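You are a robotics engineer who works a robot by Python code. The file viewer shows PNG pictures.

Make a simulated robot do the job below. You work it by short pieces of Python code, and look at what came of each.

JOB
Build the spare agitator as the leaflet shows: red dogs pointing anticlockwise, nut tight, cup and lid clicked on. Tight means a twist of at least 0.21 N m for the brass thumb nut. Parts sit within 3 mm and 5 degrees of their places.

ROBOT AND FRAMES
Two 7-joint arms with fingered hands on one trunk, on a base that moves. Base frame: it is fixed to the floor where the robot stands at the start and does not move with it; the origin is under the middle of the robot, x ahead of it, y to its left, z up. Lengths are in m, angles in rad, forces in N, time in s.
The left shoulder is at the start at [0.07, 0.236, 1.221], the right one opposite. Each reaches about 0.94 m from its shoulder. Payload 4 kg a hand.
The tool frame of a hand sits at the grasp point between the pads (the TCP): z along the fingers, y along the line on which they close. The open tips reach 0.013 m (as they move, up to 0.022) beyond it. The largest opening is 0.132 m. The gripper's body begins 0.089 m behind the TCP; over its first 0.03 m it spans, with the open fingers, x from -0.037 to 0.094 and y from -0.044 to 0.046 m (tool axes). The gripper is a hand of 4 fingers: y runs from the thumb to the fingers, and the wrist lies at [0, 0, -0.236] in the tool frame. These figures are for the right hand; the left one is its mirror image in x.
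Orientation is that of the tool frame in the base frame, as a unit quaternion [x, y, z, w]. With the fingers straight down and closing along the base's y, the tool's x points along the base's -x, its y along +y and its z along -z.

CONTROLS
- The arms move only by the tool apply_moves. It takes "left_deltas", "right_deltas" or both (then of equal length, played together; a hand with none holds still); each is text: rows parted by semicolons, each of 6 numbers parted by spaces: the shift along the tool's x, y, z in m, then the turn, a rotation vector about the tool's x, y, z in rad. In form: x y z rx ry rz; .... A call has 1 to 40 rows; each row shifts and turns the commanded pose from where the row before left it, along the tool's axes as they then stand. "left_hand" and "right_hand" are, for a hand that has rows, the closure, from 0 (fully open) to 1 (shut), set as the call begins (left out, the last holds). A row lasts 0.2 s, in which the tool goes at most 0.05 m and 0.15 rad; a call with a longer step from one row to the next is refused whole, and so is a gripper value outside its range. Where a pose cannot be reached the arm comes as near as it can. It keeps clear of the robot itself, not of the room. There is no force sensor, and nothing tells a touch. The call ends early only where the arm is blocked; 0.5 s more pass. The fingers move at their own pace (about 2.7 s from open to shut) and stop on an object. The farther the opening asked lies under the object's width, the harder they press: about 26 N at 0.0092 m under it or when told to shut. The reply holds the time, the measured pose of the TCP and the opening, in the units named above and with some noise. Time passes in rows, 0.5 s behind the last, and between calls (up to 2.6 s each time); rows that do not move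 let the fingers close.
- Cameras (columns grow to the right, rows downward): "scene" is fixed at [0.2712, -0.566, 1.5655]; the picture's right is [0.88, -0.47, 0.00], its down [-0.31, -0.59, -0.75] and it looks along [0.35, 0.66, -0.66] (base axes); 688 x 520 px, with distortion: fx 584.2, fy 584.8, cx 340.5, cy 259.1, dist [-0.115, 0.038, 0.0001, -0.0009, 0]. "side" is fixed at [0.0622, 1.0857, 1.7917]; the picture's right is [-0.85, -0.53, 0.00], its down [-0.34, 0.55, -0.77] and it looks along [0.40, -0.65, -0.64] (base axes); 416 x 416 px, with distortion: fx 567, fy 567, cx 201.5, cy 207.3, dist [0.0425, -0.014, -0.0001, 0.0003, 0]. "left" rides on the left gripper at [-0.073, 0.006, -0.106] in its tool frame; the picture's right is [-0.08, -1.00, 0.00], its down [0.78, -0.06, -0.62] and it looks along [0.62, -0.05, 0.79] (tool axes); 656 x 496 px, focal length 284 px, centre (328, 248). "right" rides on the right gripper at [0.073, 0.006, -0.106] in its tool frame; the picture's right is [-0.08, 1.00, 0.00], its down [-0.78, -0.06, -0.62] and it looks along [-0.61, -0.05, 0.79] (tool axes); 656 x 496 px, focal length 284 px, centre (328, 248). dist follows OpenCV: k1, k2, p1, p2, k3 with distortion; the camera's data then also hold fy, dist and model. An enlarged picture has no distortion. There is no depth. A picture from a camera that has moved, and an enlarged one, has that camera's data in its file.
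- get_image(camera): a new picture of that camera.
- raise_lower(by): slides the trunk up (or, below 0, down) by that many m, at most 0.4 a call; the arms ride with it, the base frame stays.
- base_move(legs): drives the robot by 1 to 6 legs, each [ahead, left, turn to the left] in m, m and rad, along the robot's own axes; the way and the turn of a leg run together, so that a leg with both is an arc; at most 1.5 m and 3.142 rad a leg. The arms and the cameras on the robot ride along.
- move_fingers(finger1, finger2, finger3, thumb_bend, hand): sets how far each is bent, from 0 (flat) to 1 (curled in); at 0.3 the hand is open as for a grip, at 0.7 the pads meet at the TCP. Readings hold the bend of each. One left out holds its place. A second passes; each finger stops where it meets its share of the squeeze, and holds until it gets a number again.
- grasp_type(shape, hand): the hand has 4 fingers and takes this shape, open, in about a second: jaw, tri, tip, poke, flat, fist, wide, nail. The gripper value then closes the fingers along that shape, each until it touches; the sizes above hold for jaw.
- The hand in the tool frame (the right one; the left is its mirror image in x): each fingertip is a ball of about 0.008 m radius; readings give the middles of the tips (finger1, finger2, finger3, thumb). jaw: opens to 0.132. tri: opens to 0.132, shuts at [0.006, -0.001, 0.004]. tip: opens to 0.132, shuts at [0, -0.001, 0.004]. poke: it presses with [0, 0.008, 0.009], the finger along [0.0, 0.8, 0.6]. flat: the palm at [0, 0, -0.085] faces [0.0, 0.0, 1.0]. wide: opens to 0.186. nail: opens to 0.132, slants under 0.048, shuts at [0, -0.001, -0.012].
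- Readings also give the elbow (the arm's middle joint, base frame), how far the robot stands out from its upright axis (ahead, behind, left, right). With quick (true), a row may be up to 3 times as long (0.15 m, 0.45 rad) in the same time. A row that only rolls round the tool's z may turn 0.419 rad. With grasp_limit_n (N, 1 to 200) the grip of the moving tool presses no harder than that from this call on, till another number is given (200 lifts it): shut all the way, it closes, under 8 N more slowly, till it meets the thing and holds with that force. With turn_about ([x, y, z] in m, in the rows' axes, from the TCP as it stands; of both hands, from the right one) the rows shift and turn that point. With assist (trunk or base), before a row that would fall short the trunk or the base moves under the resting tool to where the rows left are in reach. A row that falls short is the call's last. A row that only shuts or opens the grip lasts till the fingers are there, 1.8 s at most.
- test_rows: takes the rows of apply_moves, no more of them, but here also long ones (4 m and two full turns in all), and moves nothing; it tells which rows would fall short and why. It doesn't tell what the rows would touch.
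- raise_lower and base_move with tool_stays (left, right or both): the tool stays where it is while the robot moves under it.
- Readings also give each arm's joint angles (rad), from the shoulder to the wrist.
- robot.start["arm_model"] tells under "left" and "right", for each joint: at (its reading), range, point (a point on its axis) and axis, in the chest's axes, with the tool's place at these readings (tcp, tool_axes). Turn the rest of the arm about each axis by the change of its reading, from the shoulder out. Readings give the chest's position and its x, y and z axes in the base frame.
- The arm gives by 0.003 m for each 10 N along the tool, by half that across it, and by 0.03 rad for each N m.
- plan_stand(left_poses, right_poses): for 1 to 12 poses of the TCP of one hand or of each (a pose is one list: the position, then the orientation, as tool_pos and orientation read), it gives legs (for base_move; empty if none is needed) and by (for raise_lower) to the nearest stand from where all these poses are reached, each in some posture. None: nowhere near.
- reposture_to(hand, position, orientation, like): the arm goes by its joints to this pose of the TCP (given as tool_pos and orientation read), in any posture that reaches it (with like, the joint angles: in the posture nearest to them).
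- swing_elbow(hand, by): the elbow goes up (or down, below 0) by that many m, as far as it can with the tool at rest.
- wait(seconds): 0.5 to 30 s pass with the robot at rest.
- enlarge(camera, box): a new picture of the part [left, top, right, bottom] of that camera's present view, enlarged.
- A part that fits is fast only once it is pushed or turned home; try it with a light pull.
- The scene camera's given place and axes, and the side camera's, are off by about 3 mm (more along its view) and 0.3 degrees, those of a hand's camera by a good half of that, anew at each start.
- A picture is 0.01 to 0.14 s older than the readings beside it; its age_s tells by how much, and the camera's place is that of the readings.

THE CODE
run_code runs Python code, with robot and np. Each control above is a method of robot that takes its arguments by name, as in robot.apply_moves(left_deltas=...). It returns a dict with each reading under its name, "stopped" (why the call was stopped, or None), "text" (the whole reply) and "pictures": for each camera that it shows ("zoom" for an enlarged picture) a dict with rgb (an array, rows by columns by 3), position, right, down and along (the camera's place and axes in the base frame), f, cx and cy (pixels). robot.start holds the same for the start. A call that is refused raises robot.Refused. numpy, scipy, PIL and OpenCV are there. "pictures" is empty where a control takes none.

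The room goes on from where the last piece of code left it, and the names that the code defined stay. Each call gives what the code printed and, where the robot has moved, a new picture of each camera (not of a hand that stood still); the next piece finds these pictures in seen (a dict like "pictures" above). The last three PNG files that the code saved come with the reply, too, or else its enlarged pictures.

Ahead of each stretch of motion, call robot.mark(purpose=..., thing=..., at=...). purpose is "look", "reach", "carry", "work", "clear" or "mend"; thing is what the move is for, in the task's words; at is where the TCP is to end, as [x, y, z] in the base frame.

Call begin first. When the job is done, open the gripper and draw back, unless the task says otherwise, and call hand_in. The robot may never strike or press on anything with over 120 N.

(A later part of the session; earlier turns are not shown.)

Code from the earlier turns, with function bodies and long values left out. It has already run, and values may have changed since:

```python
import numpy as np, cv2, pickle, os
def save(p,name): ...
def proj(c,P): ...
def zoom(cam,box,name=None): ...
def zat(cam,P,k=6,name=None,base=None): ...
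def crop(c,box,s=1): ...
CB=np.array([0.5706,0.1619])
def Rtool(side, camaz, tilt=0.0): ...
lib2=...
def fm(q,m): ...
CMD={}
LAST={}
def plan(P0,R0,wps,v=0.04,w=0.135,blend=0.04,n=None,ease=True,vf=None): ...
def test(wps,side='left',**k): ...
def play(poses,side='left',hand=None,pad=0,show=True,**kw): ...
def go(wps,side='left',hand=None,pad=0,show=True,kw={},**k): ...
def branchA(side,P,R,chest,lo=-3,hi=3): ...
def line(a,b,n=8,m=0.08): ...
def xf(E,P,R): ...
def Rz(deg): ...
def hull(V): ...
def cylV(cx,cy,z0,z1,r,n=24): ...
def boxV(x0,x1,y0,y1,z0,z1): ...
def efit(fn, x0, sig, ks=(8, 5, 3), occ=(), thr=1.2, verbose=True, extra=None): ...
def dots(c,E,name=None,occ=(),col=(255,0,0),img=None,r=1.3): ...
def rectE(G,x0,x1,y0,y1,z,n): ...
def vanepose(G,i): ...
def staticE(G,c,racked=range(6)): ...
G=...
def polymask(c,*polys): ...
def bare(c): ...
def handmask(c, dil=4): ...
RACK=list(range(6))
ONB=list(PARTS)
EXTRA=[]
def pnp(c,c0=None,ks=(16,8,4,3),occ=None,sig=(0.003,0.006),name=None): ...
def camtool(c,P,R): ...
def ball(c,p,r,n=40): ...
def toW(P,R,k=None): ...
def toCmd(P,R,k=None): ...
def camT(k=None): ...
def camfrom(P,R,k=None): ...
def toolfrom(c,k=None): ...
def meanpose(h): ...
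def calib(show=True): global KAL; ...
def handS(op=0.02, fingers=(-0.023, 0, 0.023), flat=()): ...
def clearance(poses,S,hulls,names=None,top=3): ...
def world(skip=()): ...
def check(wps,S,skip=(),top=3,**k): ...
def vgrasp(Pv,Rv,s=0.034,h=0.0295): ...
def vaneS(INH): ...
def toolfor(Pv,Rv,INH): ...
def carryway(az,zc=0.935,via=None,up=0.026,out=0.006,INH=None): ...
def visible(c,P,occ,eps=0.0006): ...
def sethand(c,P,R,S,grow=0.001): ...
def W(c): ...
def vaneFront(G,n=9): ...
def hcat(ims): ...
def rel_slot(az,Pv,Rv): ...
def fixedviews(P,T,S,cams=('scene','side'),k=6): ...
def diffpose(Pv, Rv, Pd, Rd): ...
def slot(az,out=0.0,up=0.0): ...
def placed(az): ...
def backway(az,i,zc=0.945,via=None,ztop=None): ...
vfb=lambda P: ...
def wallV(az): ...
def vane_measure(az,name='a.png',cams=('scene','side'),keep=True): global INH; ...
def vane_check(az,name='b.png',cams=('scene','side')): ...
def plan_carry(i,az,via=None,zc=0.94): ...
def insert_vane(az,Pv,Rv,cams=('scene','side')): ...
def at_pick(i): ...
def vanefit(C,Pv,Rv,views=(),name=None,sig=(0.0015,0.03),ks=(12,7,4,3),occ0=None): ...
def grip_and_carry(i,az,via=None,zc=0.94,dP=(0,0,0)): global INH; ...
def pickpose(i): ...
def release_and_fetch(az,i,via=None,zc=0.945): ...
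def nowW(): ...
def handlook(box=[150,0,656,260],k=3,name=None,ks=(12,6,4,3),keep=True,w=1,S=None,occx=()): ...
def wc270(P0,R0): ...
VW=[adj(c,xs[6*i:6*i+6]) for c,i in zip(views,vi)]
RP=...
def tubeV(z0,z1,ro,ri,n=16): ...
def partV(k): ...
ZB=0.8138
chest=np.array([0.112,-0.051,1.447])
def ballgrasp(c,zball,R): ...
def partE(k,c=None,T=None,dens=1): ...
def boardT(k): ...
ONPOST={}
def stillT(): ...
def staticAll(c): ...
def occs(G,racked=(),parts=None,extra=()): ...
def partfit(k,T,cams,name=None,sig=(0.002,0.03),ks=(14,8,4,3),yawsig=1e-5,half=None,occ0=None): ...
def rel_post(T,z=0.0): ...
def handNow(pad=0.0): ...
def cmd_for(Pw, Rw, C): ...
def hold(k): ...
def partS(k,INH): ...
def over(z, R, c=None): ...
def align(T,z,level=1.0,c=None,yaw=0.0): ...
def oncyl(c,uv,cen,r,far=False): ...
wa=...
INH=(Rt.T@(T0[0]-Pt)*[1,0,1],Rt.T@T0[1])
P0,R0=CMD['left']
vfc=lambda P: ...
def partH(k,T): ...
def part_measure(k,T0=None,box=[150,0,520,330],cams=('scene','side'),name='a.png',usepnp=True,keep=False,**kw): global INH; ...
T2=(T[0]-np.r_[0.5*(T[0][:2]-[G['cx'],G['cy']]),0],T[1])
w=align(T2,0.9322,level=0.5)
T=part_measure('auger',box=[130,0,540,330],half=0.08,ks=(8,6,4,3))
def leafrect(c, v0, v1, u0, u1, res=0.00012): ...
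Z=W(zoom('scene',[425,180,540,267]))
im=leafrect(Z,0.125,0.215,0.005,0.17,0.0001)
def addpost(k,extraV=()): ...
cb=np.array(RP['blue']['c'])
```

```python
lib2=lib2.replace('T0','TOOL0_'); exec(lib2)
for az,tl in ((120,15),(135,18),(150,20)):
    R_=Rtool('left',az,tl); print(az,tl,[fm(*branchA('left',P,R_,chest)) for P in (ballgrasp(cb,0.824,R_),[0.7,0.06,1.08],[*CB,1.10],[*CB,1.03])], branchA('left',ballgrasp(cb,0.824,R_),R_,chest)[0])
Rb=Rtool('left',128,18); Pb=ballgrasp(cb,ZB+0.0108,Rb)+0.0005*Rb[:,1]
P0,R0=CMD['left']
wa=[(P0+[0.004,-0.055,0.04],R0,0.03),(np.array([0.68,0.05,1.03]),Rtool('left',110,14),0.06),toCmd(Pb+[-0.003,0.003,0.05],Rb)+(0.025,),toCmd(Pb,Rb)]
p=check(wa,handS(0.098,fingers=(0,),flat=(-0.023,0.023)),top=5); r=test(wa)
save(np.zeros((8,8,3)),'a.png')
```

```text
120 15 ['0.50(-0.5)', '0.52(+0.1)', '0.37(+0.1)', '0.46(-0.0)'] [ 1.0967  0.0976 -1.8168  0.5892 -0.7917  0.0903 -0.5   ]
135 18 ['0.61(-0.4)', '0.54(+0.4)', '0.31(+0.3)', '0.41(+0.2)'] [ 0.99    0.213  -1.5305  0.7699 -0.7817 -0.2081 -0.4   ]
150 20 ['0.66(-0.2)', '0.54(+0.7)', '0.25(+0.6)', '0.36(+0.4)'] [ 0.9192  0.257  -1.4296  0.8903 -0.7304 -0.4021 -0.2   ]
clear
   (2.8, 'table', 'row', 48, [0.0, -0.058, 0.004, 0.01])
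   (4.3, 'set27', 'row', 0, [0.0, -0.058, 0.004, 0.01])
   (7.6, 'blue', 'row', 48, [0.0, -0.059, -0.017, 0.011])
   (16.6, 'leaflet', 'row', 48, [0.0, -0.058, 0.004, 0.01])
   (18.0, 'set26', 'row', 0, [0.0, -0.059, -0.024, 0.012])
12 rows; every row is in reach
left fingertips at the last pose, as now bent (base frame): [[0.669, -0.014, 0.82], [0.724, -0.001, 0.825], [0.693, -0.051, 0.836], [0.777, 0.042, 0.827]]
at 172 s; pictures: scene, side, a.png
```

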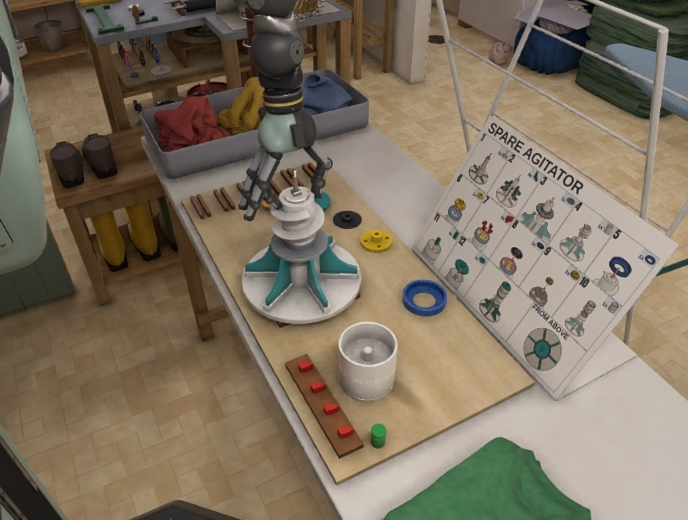

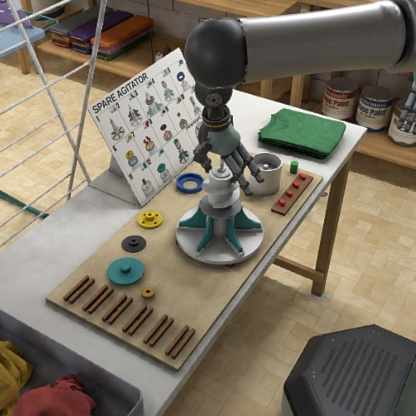

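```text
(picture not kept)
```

```python
print(LAST['left_fingertips'],LAST['left_bend'])
Rb=Rtool('left',130,13); Pb=ballgrasp(cb,ZB+0.0112,Rb)+0.0005*Rb[:,1]
P0,R0=CMD['left']
wa=[(P0+[0.004,-0.055,0.04],R0,0.03),(np.array([0.68,0.05,1.03]),Rtool('left',110,12),0.06),toCmd(Pb+[-0.003,0.003,0.05],Rb)+(0.025,),toCmd(Pb,Rb)]
assert 'every row is in reach' in test(wa)['text']
robot.mark(purpose='clear',thing='auger',at=wa[0][0].tolist())
play([(P0+[0,0,0.002],R0)]*3,hand=0.26,show=False)
robot.mark(purpose='reach',thing='blue ring',at=Pb.tolist())
r=go(wa,vf=lambda P:0.035 if P[2]>0.87 else 0.013); print(r['left_fingertips'])
C=handlook([130,0,560,330],S=handNow()); print('to wanted',((Pb-toolfrom(C)[0])*1000).round(1))
z=zat('scene',(*CB,1.0),k=5,name='a.png')
```

```text
[[-0.0223, 0.083, 0.002], [-0.0009, 0.0323, 0.0043], [0.0228, 0.0868, -0.0003], [0.0, -0.0362, 0.0032]] [0.21, 0.55, 0.16, 0.54]
12 rows; every row is in reach
left fingertips at the last pose, as now bent (base frame): [[0.67, -0.017, 0.823], [0.724, -0.001, 0.825], [0.696, -0.053, 0.835], [0.776, 0.043, 0.827]]
t 177.3 stopped None pos [0.7481 0.0201 0.8293] err mm [ 0.5 -0.8  0.1] mrad [ 2.  5. -5.] grip 0.0966 q [ 1.15  0.08 -1.98  0.67 -0.75  0.1  -0.17] chest [0.1121, -0.0526, 1.4481]
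[[-0.0229, 0.1035, -0.013], [0.0005, 0.0573, 0.0047], [0.0225, 0.1024, -0.0114], [0.0002, -0.0581, 0.0036]]
edge fit: [(181, 0.39)]
pnp corr [0.4204 0.6988 1.4687] [1.8814 2.0355 0.2754] sd [0.21 0.24 0.24 1.6  1.68 2.01]
tool in W [0.7478 0.0212 0.8312] off cmd mm [0.7 0.2 1.3] mrad [ 3.6  5.8 -3.5]
to wanted [-0.7 -0.2 -1.3]
at 177 s; pictures: scene, left, side, a.png
```

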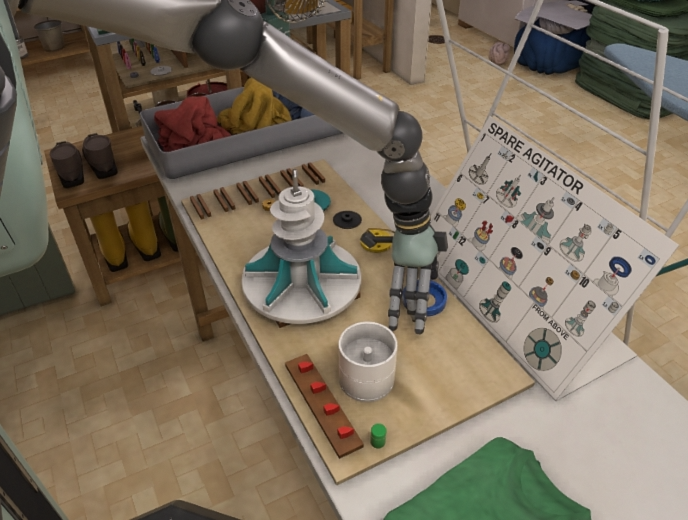

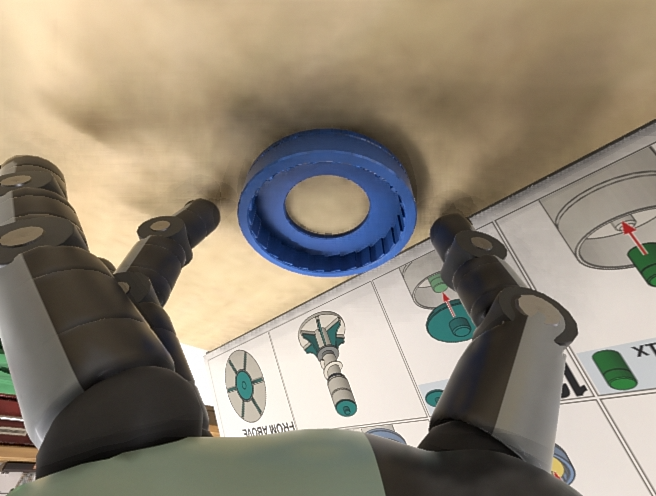

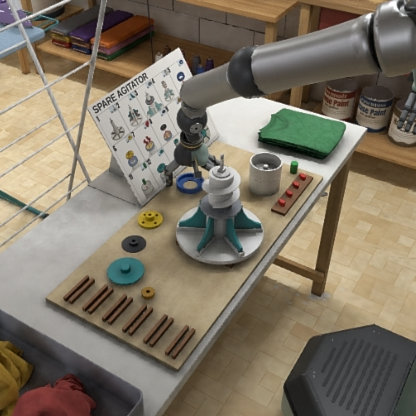

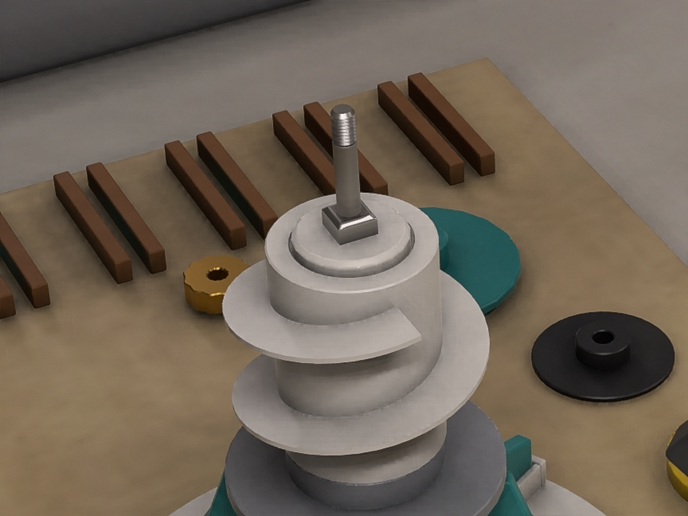

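```python
def grab(k,Pw,C,force=15,wmin=0,wmax=1,pad=4,ylat=False):
    global INH
    Pt,Rt=toolfrom(C); d=Pw-Pt
    if not ylat: d-=0.5*(d@Rt[:,1])*Rt[:,1]
    P,R=CMD['left']; Pt=Pt+d
    r=play([(P+d,R)],hand=1.0,pad=pad,grasp_limit_n=force); print(r['left_fingertips'])
    Tb=boardT(k); p=Rt.T@(Tb[0]-Pt); p[1]=-0.0008; INH=(p,Rt.T@Tb[1]); hold(k)
    assert wmin<LAST['left_grip_width']<wmax
grab('blue',Pb,C,15,0.068,0.081)
P0,R0=CMD['left']; Rw=toW(P0,R0)[1]
wc=[(P0+[0,0,0.08],R0,0.05),(np.array([0.69,0.065,1.10]),R0,0.07),(*over(1.085,Rw),0.015),over(1.030,Rw)]
vfc=lambda P:0.015 if P[2]<0.85 else (0.04 if np.hypot(*(P[:2]-CB))>0.03 else 0.018)
p=check(wc,np.vstack([handNow(),partS('blue',INH)]),skip=('table',),top=4,vf=vfc)
if 'every row is in reach' in test(wc+[over(1.015,Rw)])['text']:
    robot.mark(purpose='carry',thing='blue ring onto the auger',at=over(1.0155,Rw)[0].tolist())
    r=play(p); T=part_measure('blue',box=[130,0,540,330],keep=True); rel_post(T); print(INH[0])
```

```text
t 178.7 stopped None pos [0.7474 0.0201 0.8285] err mm [ 0.2 -0.8  0.7] mrad [ 4.  4. -5.] grip 0.077 q [ 1.15  0.08 -1.98  0.67 -0.75  0.1  -0.17] chest [0.1121, -0.0525, 1.4481]
[[-0.0227, 0.1047, -0.0127], [-0.0005, 0.0453, 0.0049], [0.0225, 0.1024, -0.0114], [0.0007, -0.0498, 0.0045]]
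clear
   (14.2, 'set26', 'row', 59, [-0.038, 0.009, 0.006, 0.002])
   (16.0, 'post', 'row', 59, [0.022, -0.03, 0.019, 0.002])
   (17.6, 'bolt', 'row', 45, [-0.038, 0.009, 0.006, 0.002])
   (26.4, 'leaflet', 'row', 0, [0.001, -0.05, 0.005, 0.01])
14 rows; every row is in reach
left fingertips at the last pose, as now bent (base frame): [[0.474, 0.113, 1.039], [0.536, 0.131, 1.026], [0.505, 0.08, 1.048], [0.609, 0.192, 1.027]]
t 182.6 stopped None pos [0.5704 0.1615 1.0479] err mm [ 1.  -0.6  2.7] mrad [ 2.  5. -5.] grip 0.0816 q [ 1.54  0.97 -1.86  2.09 -1.08 -0.22  0.18] chest [0.1127, -0.0512, 1.4472]
edge fit: [(549, 0.33)]
pnp corr [ 0.4961  0.324  -1.0667] [1.9973 0.0484 0.8494] sd [0.13 0.15 0.13 0.52 0.44 0.3 ]
tool in W [0.5706 0.1624 1.047 ] off cmd mm [1.4 0.  1. ] mrad [ 3.7  3.8 -2.9]
edge fit: [(189, 0.46), (106, 0.48), (151, 0.68)]
axis at its foot rel post mm [2.11 0.98] z 1.0315 lean deg (x,y) [-0.28 -0.66] yaw -0.0 sd [0.05 0.05 0.06 1.87 1.97 0.01]
[-0.0025 -0.002   0.0153]
at 183 s; pictures: scene, left, side, a.png
```

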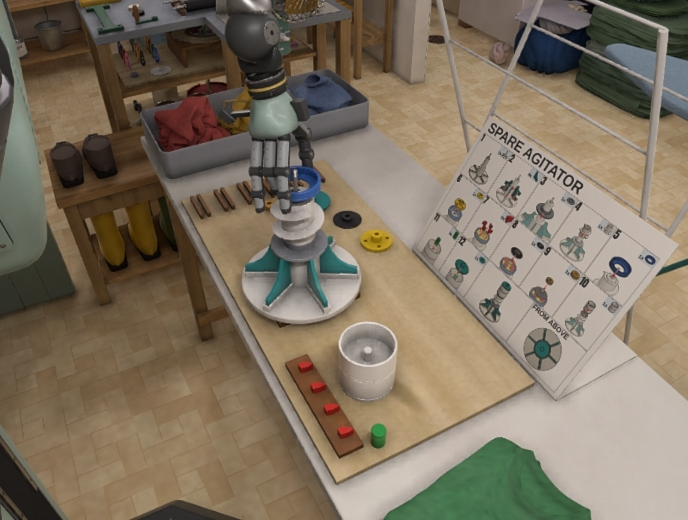

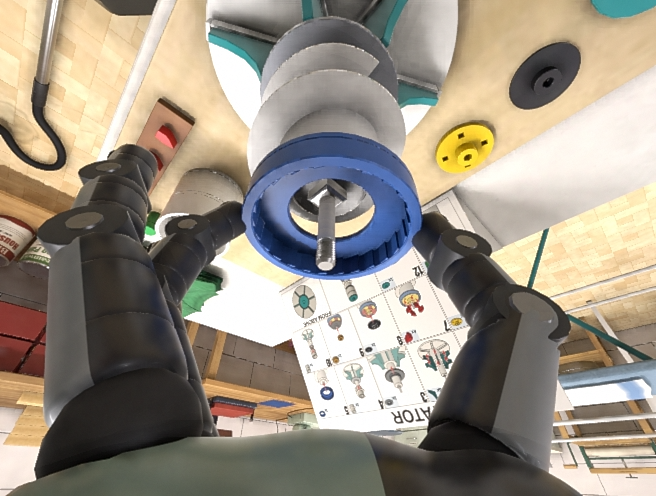

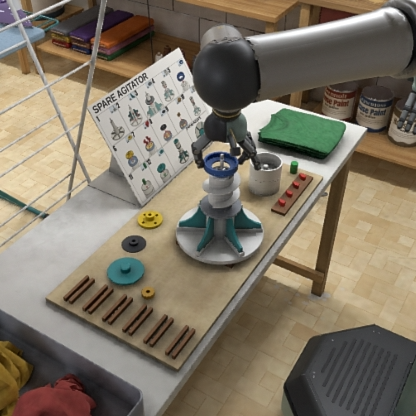

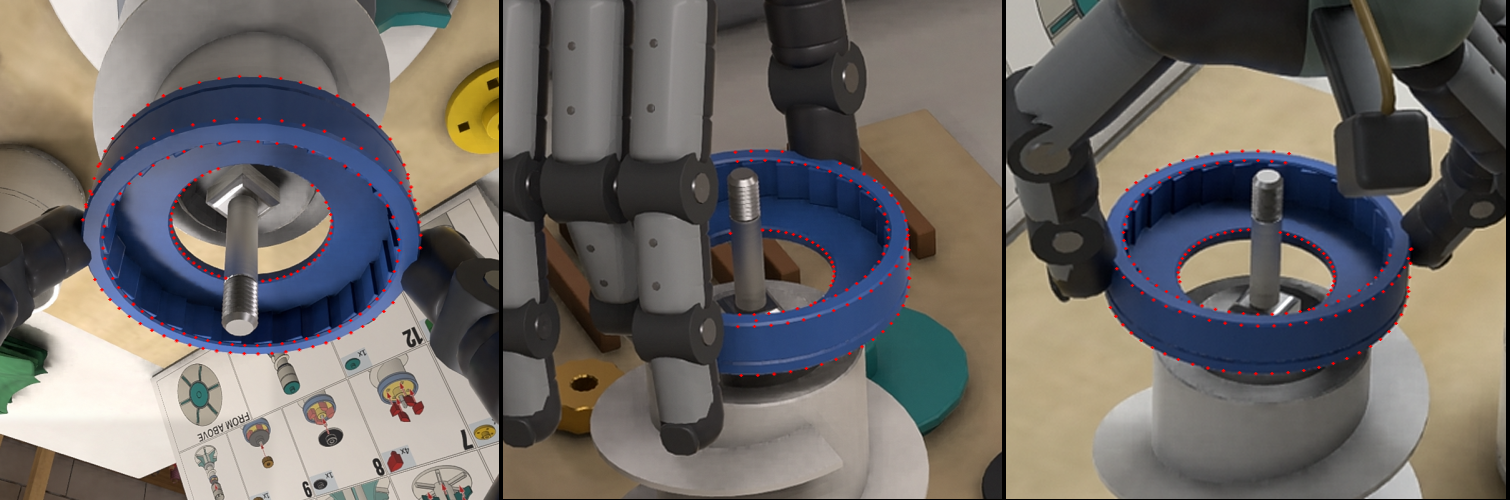

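```python
print(LAST['left_fingertips'],LAST['left_bend'])
r=go([align(T,1.023)+(0.002,),align(T,1.0143)],v=0.004)
T=part_measure('blue',box=[130,0,540,330]); rel_post(T); print(INH[0]); print(LAST['left_fingertips'],LAST['left_bend'])
```

```text
[[-0.023, 0.0785, 0.0048], [0.0005, 0.042, 0.0047], [0.0235, 0.0771, 0.0044], [0.0004, -0.0485, 0.0037]] [0.26, 0.49, 0.27, 0.43]
t 184.6 stopped None pos [0.5684 0.1603 1.0294] err mm [ 1.1 -1.   1.4] mrad [1. 3. 2.] grip 0.0816 q [ 1.49  0.98 -1.87  2.07 -1.04 -0.24  0.15] chest [0.1127, -0.0514, 1.4472]
edge fit: [(540, 0.35)]
pnp corr [-0.1944  0.4503  0.4927] [1.6313 0.2419 1.713 ] sd [0.12 0.14 0.16 0.56 0.47 0.31]
tool in W [0.5679 0.1614 1.0304] off cmd mm [ 0.8 -0.1  1.5] mrad [2.1 2.  2.8]
edge fit: [(192, 0.48), (103, 0.43), (150, 0.76)]
axis at its foot rel post mm [-0.66 -0.13] z 1.015 lean deg (x,y) [-0.01  0.08] yaw 0.2 sd [0.05 0.05 0.06 1.89 2.01 0.01]
[-0.0025 -0.002   0.0151]
[[-0.023, 0.0785, 0.0048], [0.0005, 0.042, 0.0047], [0.0235, 0.0771, 0.0044], [0.0004, -0.0485, 0.0037]] [0.26, 0.49, 0.27, 0.43]
at 185 s; pictures: scene, left, side, a.png
```

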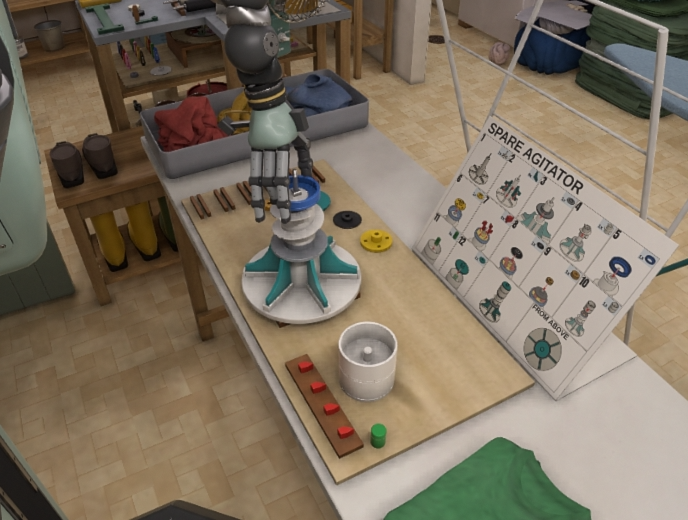

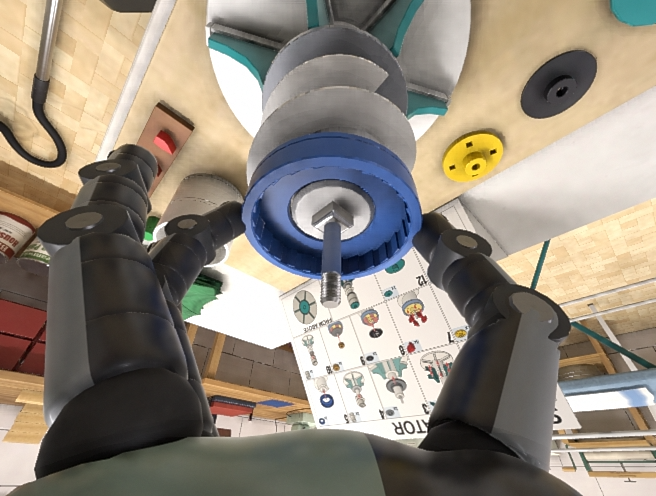

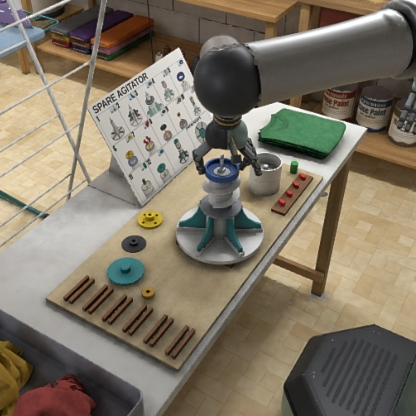

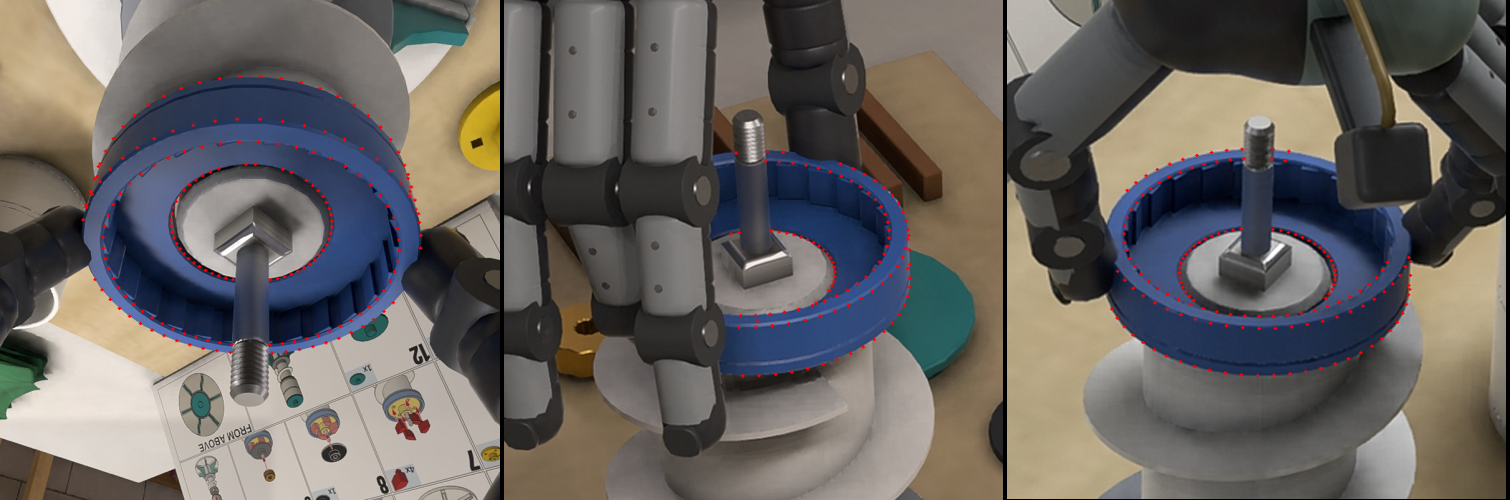

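```python
ONPOST['blue']=(np.array([G['cx'],G['cy'],1.015]),np.eye(3)); addpost('blue')
def sqE(c,h,z,n=4,ang=0):
    p=[np.array([sx*h,sy*h,0]) for sx,sy in((1,1),(-1,1),(-1,-1),(1,-1))]
    return xf(np.vstack([line(p[i],p[(i+1)%4],n,0.2) for i in range(4)]),np.r_[c,z],Rz(ang))
def holesE(rh,hh,z,skew=0): return np.vstack([xf(sqE((rh,0),hh,z,4,skew),np.zeros(3),Rz(90*i)) for i in range(4)])
cy_=np.array(RP['yellow']['c']); oc=occs(G,RACK,ONB,[])
Zy=[W(zat(c,(*cy_,0.82))) for c in('scene','side')]
x=efit(lambda x:[(c,xf(holesE(x[0],x[1],0.008,x[3]),np.r_[cy_,ZB],Rz(x[2]))) for c in (VW[0],VW[2],VW[4])],[0.0226,0.0031,-16.4,0],[0.001,0.001,2,5],(4,3,2),partH('yellow',boardT('yellow')))
print('holes r,half,yaw,skew',x,efit.sd)
HR,HH=x[0],x[1]; RP['yellow']['yaw']=float(x[2]); RP['yellow']['xE']=holesE(HR,HH,0.008)
C=part_measure.views[0]
def driveE(x):
    E=[sqE((0,0),x[0],1.019+x[3],5)]
    for sx,sy in((1,1),(-1,1),(-1,-1),(1,-1)): E.append(line((sx*x[0],sy*x[0],1.019),(sx*x[0],sy*x[0],1.0245),5))
    return xf(np.vstack(E),np.array([G['cx'],G['cy'],0]),Rz(x[1]))
oc=[hull(xf(boxV(-0.0069,0.0069,-0.0069,0.0069,1.019,1.025),np.array([G['cx'],G['cy'],0]),Rz(0)))]+partH('blue',ONPOST['blue'])
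x=efit(lambda x:[(c,driveE(x)) for c in [VW[0],VW[3],VW[5],C]],[0.0069,0,0,0],[0.001,2,1,0.001],(4,3,2),oc); print('drive half,yaw,_,dz',x,efit.sd)
Ry=Rtool('left',115,13); Py=ballgrasp(cy_,ZB+0.0178,Ry)+0.001*Ry[:,1]
P0,R0=CMD['left']
wa=[(P0+[0,0,0.065],R0,0.02),(np.array([0.69,0.19,1.07]),Rtool('left',122,13),0.06),toCmd(Py+[-0.003,0,0.05],Ry)+(0.03,),toCmd(Py,Ry)]
p=check(wa,handS(0.098,fingers=(0,),flat=(-0.023,0.023)),top=5,skip=('table',)); r=test(wa)
save(hcat([dots(crop(c,np.r_[proj(c,(*cy_,0.82))[0]-130,proj(c,(*cy_,0.82))[0]+130],2),partE('yellow',c,boardT('yellow')),r=1) for c in (VW[0],VW[2])]),'a.png')
```

```text
edge fit: [(49, 0.53), (60, 0.29), (63, 0.19)]
holes r,half,yaw,skew [  0.0224   0.0033 -16.3939   0.2714] [0.0001 0.0001 0.3241 2.8479]
edge fit: [(23, 0.38), (25, 0.26), (32, 0.25), (25, 0.12)]
drive half,yaw,_,dz [ 0.007  -0.325   0.      0.0011] [0.0001 0.544  1.     0.0002]
clear
   (-11.7, 'set28', 'row', 28, [-0.023, 0.103, -0.015, 0.008])
   (-7.6, 'set27', 'row', 32, [-0.023, 0.103, -0.015, 0.008])
   (-2.4, 'bolt', 'row', 21, [-0.023, 0.103, -0.015, 0.008])
   (0.3, 'set26', 'row', 29, [-0.023, 0.103, -0.015, 0.008])
   (0.4, 'disc', 'row', 52, [-0.023, 0.103, -0.015, 0.008])
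13 rows; every row is in reach
left fingertips at the last pose, as now bent (base frame): [[0.675, 0.19, 0.828], [0.717, 0.185, 0.832], [0.695, 0.15, 0.838], [0.798, 0.223, 0.834]]
at 185 s; pictures: scene, side, a.png
```

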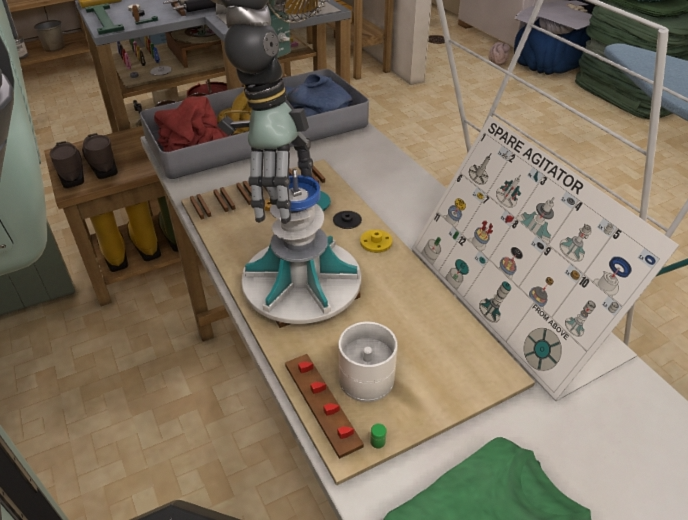

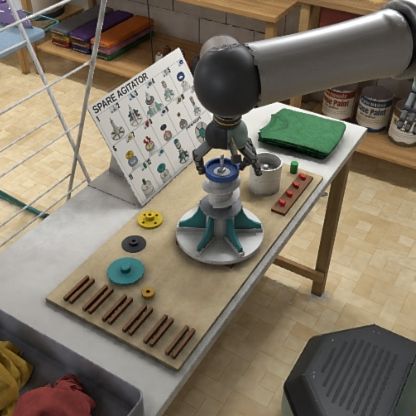

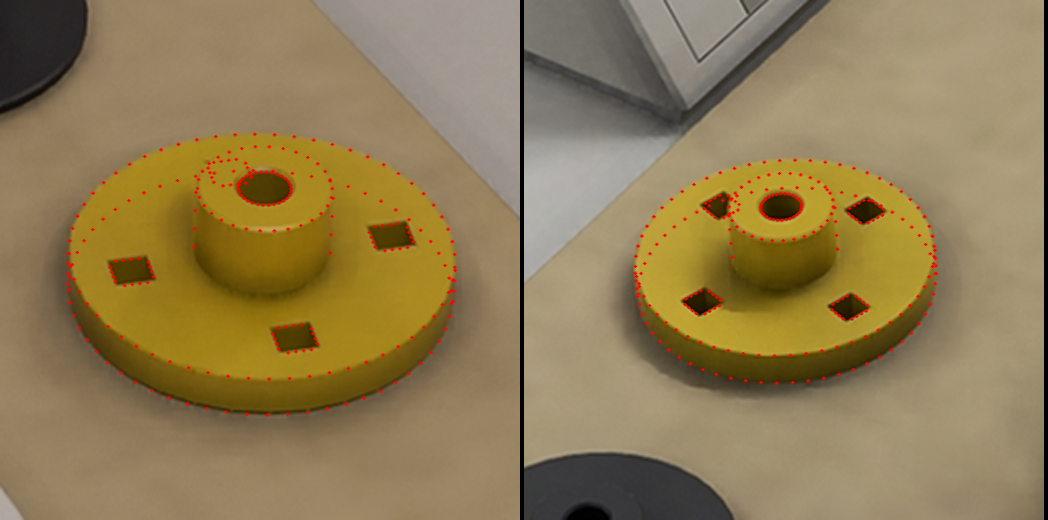

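```python
Ry=Rtool('left',168,13); Py=ballgrasp(cy_,ZB+0.0178,Ry)+0.001*Ry[:,1]
wa=[(P0+[0,0,0.068],R0,0.02),(np.array([0.70,0.19,1.085]),Rtool('left',155,13),0.05),toCmd(Py+[-0.002,0,0.12],Ry)+(0.06,),toCmd(Py,Ry)]
p=check(wa,handS(0.098,fingers=(0,),flat=(-0.023,0.023)),top=5,skip=('table',)); r=test(wa)
cl=clearance([toW(*q) for q in plan(*CMD['left'],wa,v=0.008,w=0.05,ease=False)],handS(0.042,fingers=(0,),flat=(-0.023,0.023)),*world(('set28','yellow','table')),3); print(*cl,sep='\n')
save(np.zeros((8,8,3)),'a.png')
```

```text
clear
   (5.7, 'set28', 'row', 0, [0.0, -0.059, -0.007, 0.01])
   (5.9, 'black', 'row', 55, [0.0, -0.058, 0.004, 0.01])
   (15.1, 'yellow', 'row', 54, [0.0, -0.058, 0.004, 0.01])
   (16.9, 'set26', 'row', 0, [0.0, -0.059, -0.007, 0.01])
   (20.2, 'bolt', 'row', 12, [0.0, 0.057, -0.001, 0.009])
13 rows; every row is in reach
left fingertips at the last pose, as now bent (base frame): [[0.717, 0.131, 0.828], [0.747, 0.161, 0.832], [0.762, 0.122, 0.838], [0.765, 0.249, 0.834]]
(3.8, 'post', 'row', 0, [0.0, -0.03, 0.004, 0.01])
(7.3, 'set26', 'row', 0, [0.0, -0.03, 0.004, 0.01])
(13.2, 'bolt', 'row', 12, [0.0, 0.028, 0.005, 0.008])
at 185 s; pictures: scene, side, a.png
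```

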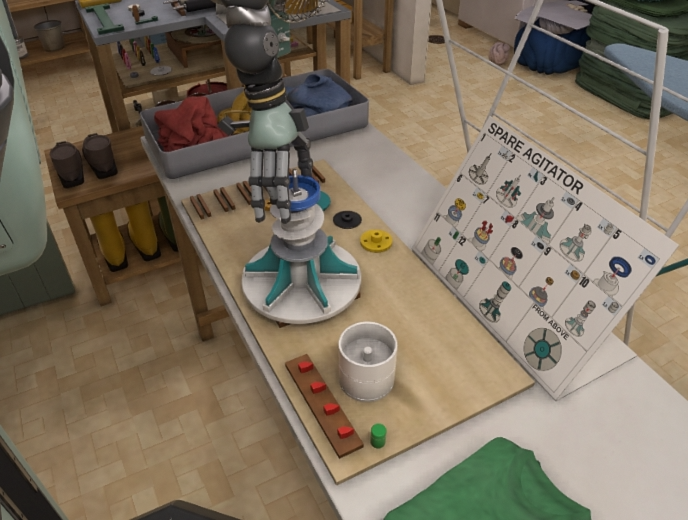

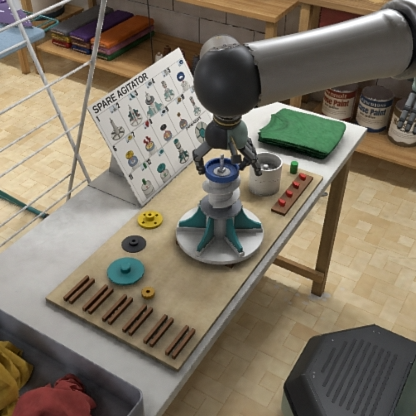

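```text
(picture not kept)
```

```python
P0,R0=CMD['left']
robot.mark(purpose='clear',thing='blue ring',at=(P0+[0,0,0.05]).tolist())
play([(P0+[0,0,0.001],R0)]*3+plan(P0+[0,0,0.001],R0,[(P0+[0,0,0.05],R0)],v=0.02),hand=0.26)
robot.mark(purpose='reach',thing='yellow carrier',at=Py.tolist())
wa=[(P0+[0.01,0,0.068],R0,0.02),(np.array([0.70,0.19,1.085]),Rtool('left',155,13),0.05),toCmd(Py+[-0.002,0,0.12],Ry)+(0.06,),toCmd(Py,Ry)]
r=go(wa,vf=lambda P:0.035 if P[2]>0.87 else 0.013,hand=0.69); print(r['left_fingertips'])
C=handlook([130,0,560,330],S=handNow()); print('to wanted',((Py-toolfrom(C)[0])*1000).round(1))
V=[W(zat(c,(*CB,1.025))) for c in('scene','side')]
Tb=ONPOST.pop('blue'); EX=EXTRA.pop(); Tb=partfit('blue',Tb,V,'a.png',ks=(6,4,3,3)); EXTRA.append(EX); ONPOST['blue']=(Tb[0],np.eye(3)); rel_post(Tb)
```

```text
t 186.6 stopped None pos [0.5684 0.1604 1.0794] err mm [ 1.1 -0.9  1.4] mrad [1. 3. 2.] grip 0.0987 q [ 1.6   1.   -1.83  2.14 -1.13 -0.16  0.23] chest [0.1128, -0.0513, 1.4475]
t 189.8 stopped None pos [0.7554 0.2029 0.8365] err mm [ 1.1 -0.3  0.8] mrad [0. 8. 1.] grip 0.0422 q [ 1.17  0.45 -1.93  0.92 -0.72 -0.06  0.32] chest [0.1125, -0.0516, 1.4465]
[[-0.0224, 0.1036, -0.0133], [-0.0006, 0.0278, 0.0053], [0.0231, 0.0984, -0.0077], [-0.0003, -0.0312, 0.0035]]
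edge fit: [(193, 0.5)]
pnp corr [-0.2178  0.6124  1.0555] [ 2.2309 -0.0371  0.1541] sd [0.18 0.32 0.26 1.68 1.91 1.94]
tool in W [0.7547 0.2038 0.8381] off cmd mm [0.6 0.6 1.6] mrad [2.5 5.7 0.7]
to wanted [-0.6 -0.6 -1.6]
edge fit: [(194, 0.35), (197, 0.69)]
axis at its foot rel post mm [-0.73 -0.14] z 1.015 lean deg (x,y) [0.09 0.04] yaw -0.0 sd [0.07 0.09 0.07 2.31 2.86 0.01]
at 190 s; pictures: scene, left, side, a.png
```

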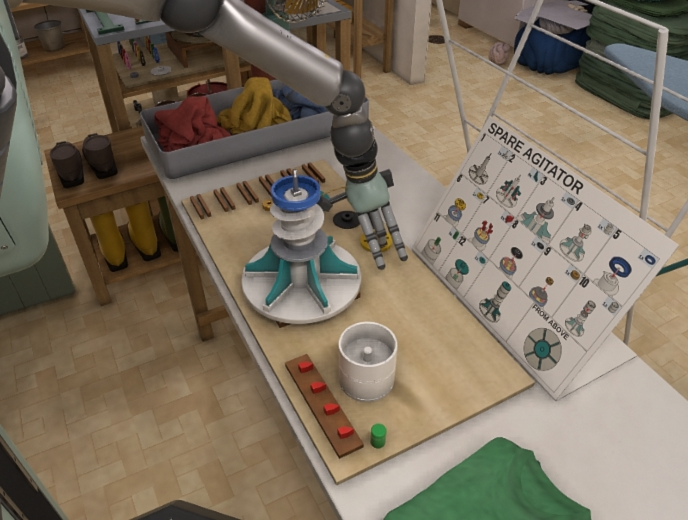

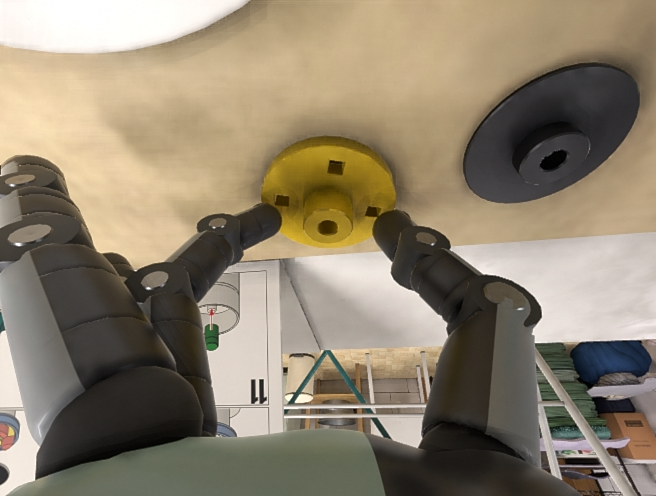

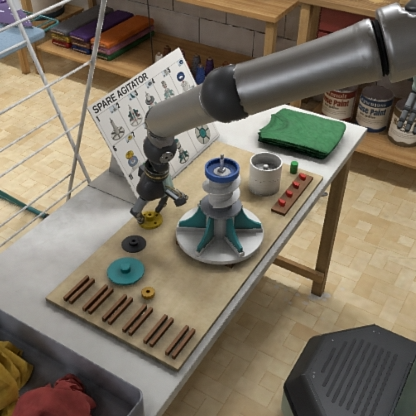

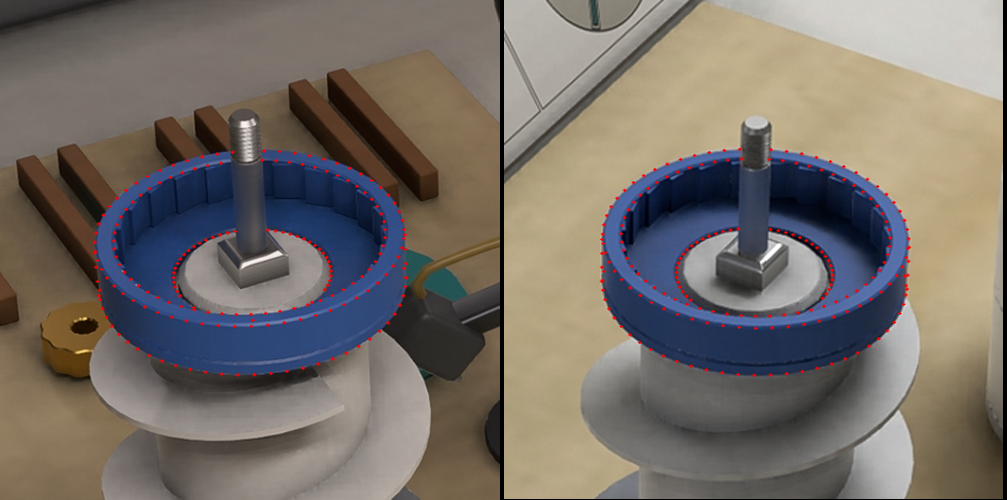

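```python
grab('yellow',Py,C,15,0.014,0.026)
P0,R0=CMD['left']; Rw=Rz(-73.8)@toW(P0,R0)[1]
wc=[(P0+[0,0,0.09],R0,0.05),(np.array([0.715,0.195,1.10]),Rtool('left',150,13),0.06),(*over(1.09,Rw),0.015),over(1.0735,Rw)]
vfc=lambda P:0.015 if P[2]<0.85 else (0.04 if np.hypot(*(P[:2]-CB))>0.03 else 0.018)
p=check(wc,np.vstack([handS(0.022,fingers=(0,),flat=(-0.023,0.023)),partS('yellow',INH)]),skip=('table',),top=4,vf=vfc)
if 'every row is in reach' in test(wc+[over(1.02,Rw)])['text']:
    robot.mark(purpose='carry',thing='yellow carrier onto the square drive',at=over(1.02,Rw)[0].tolist())
    r=play(p); T=part_measure('yellow',box=[130,0,540,330],keep=True,yawsig=0.03); rel_post(T); print(INH[0])
```

```text
t 191.3 stopped None pos [0.7548 0.2037 0.8368] err mm [1.1 0.7 2.7] mrad [ 2.  4. -1.] grip 0.02 q [ 1.17  0.44 -1.93  0.91 -0.72 -0.06  0.32] chest [0.1124, -0.0516, 1.4465]
[[-0.0232, 0.1009, -0.0108], [0.0001, 0.0163, 0.005], [0.0227, 0.097, -0.0067], [0.0002, -0.0207, 0.0028]]
clear
   (14.4, 'bolt', 'row', 52, [-0.011, -0.002, 0.011, 0.002])
   (20.1, 'groove330', 'row', 0, [-0.023, 0.087, -0.032, 0.01])
   (21.8, 'disc', 'row', 0, [-0.023, 0.087, -0.032, 0.01])
   (24.8, 'set11', 'row', 0, [-0.023, 0.087, -0.032, 0.01])
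17 rows; every row is in reach
left fingertips at the last pose, as now bent (base frame): [[0.468, 0.179, 1.049], [0.554, 0.159, 1.038], [0.475, 0.133, 1.055], [0.59, 0.162, 1.04]]
t 195.2 stopped None pos [0.571  0.1618 1.0962] err mm [ 1.2 -1.1  0.9] mrad [ 2. -1. -0.] grip 0.0189 q [ 1.7   0.97 -1.88  2.05 -1.15  0.06 -0.43] chest [0.1117, -0.0502, 1.4471]
edge fit: [(442, 0.44)]
pnp corr [-0.1486  0.1988 -0.4652] [ 1.7549 -2.24    0.508 ] sd [0.11 0.1  0.2  0.47 0.41 0.61]
tool in W [0.5707 0.1626 1.0963] off cmd mm [ 1.  -0.5  0.1] mrad [ 2.8 -2.7  0.5]
edge fit: [(144, 0.61), (158, 0.67), (158, 0.42)]
axis at its foot rel post mm [ 1.06 -0.57] z 1.0742 lean deg (x,y) [0.06 0.62] yaw -96.7 sd [0.04 0.05 0.06 3.08 3.48 4.4 ]
[-0.0037 -0.0008  0.0218]
at 195 s; pictures: scene, left, side, a.png
```

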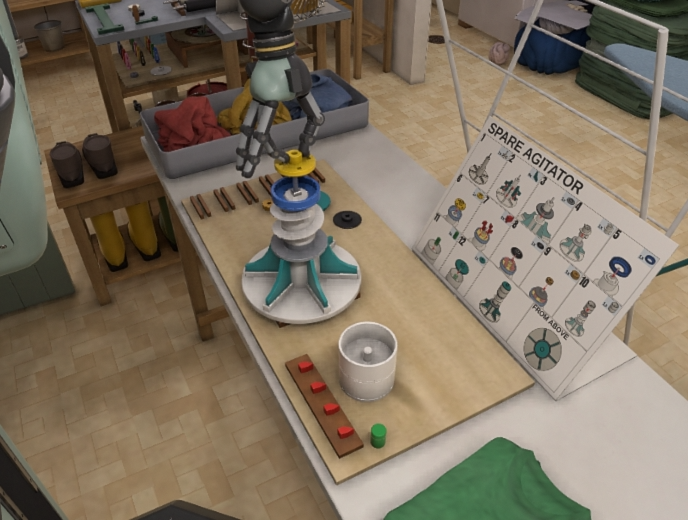

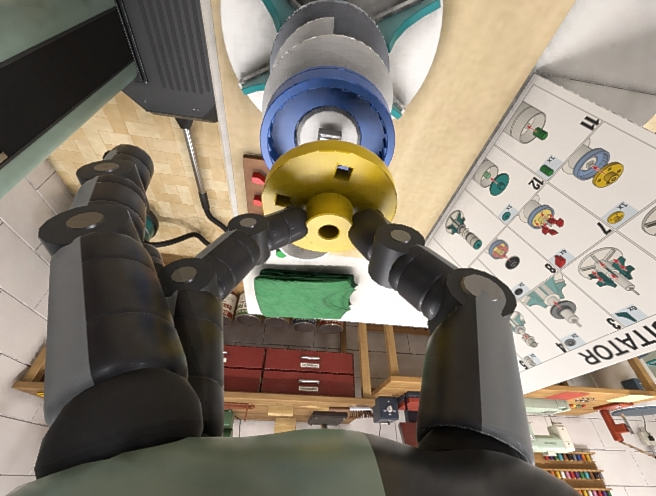

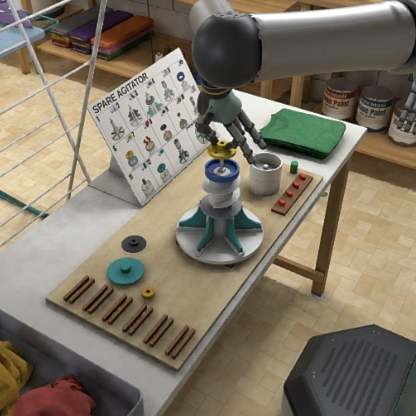

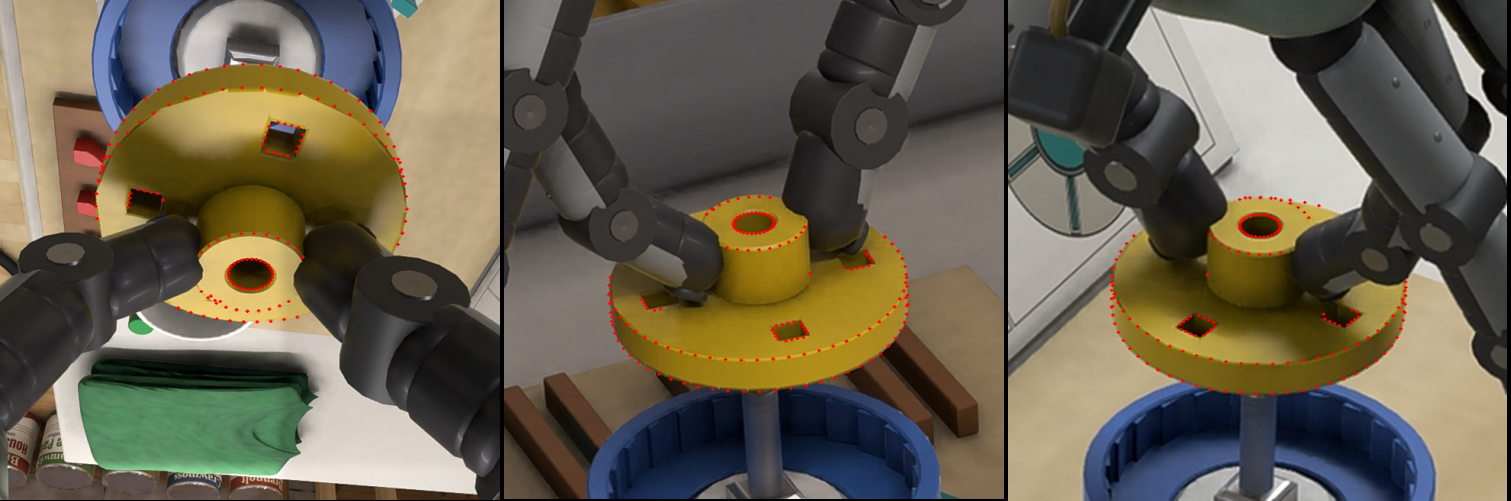

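```python
def yawof(T): return np.degrees(np.arctan2(T[1][1,0],T[1][0,0]))
YT=-90.2
r=go([align(T,1.063,yaw=YT-yawof(T))],v=0.005,w=0.05)
T=part_measure('yellow',box=[130,0,540,330],keep=True,yawsig=0.03,ks=(8,6,4,3)); rel_post(T); print(INH[0])
```

```text
t 196.3 stopped None pos [0.5685 0.1619 1.0851] err mm [-0.2 -1.3  1. ] mrad [-0.  3.  3.] grip 0.0189 q [ 1.67  0.97 -1.88  2.06 -1.14  0.   -0.31] chest [0.1116, -0.0502, 1.4471]
edge fit: [(434, 0.41)]
pnp corr [0.2925 0.4377 0.175 ] [ 1.9227 -3.0638  3.9832] sd [0.11 0.1  0.19 0.47 0.41 0.58]
tool in W [0.5693 0.163  1.0859] off cmd mm [ 0.8 -0.3  0.9] mrad [ 1.6 -0.7  6.4]
edge fit: [(145, 0.6), (160, 0.53), (154, 0.35)]
axis at its foot rel post mm [-0.29  0.3 ] z 1.0638 lean deg (x,y) [0.12 0.04] yaw -90.0 sd [0.04 0.05 0.06 2.93 3.37 4.32]
[-0.0037 -0.0008  0.0218]
at 196 s; pictures: scene, left, side, a.png
```

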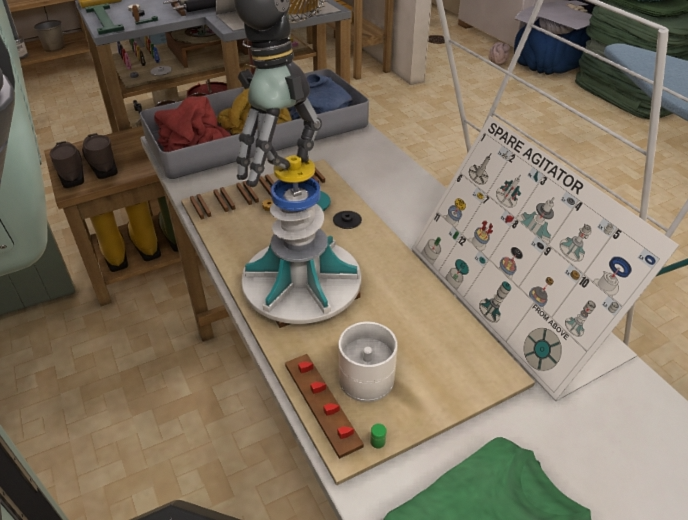

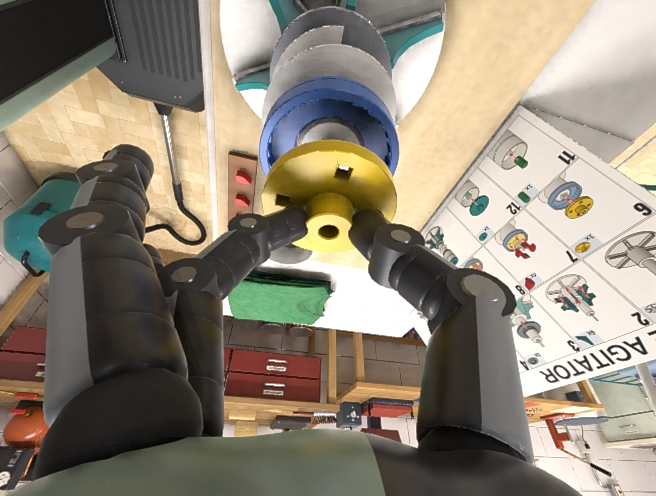

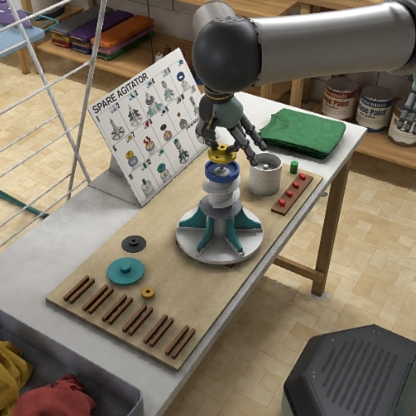

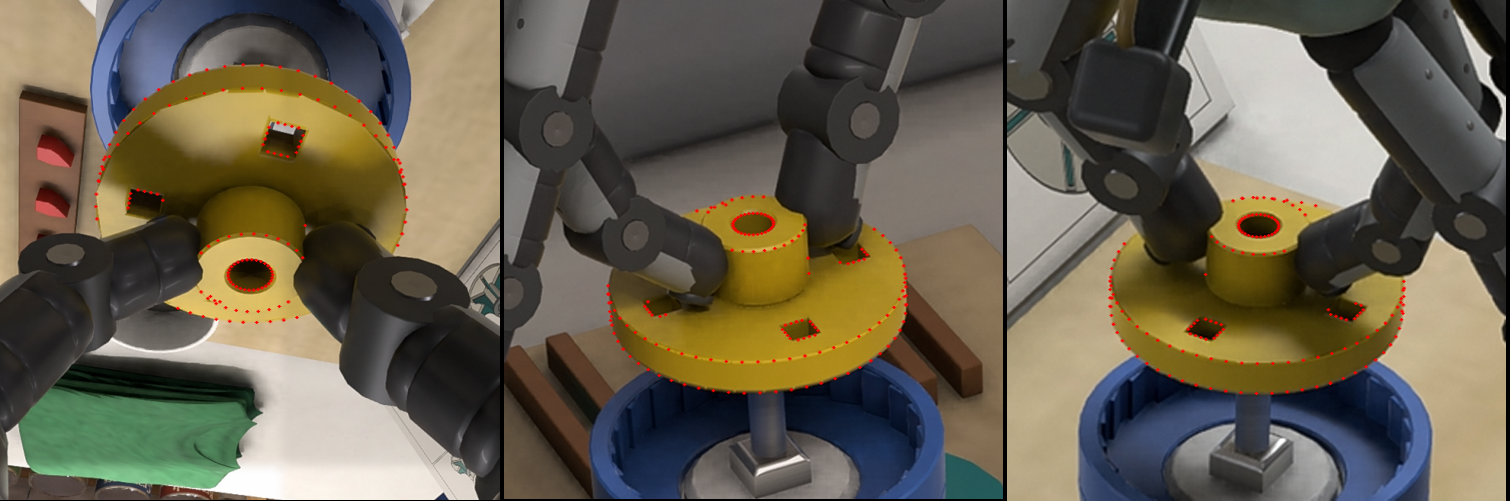

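```python
r=go([align(T,1.060,yaw=YT-yawof(T))+(0.001,),align(T,1.0325,yaw=YT-yawof(T))],vf=lambda P:0.003 if P[2]>1.075 else 0.007)
T=part_measure('yellow',box=[130,0,540,330],yawsig=0.03,ks=(8,6,4,3)); rel_post(T); print(INH[0])
```

```text
t 198.5 stopped None pos [0.5686 0.1612 1.0543] err mm [-0.3 -1.6  1.5] mrad [-1.  5.  7.] grip 0.0189 q [ 1.6   0.96 -1.9   2.03 -1.08 -0.05 -0.35] chest [0.1116, -0.0502, 1.4471]
edge fit: [(479, 0.47)]
pnp corr [ 0.4902  0.2871 -0.1499] [ 1.601  -1.8594  3.5073] sd [0.09 0.08 0.14 0.39 0.38 0.49]
tool in W [0.5695 0.1622 1.0546] off cmd mm [ 0.7 -0.8  1. ] mrad [0.8 2.  8.3]
edge fit: [(135, 0.62), (148, 0.61), (141, 0.36)]
axis at its foot rel post mm [-0.15 -0.42] z 1.0326 lean deg (x,y) [-0.12 -0.09] yaw -90.3 sd [0.05 0.06 0.07 3.3  3.64 4.5 ]
[-0.0038 -0.0008  0.0217]
at 199 s; pictures: scene, left, side, a.png
```

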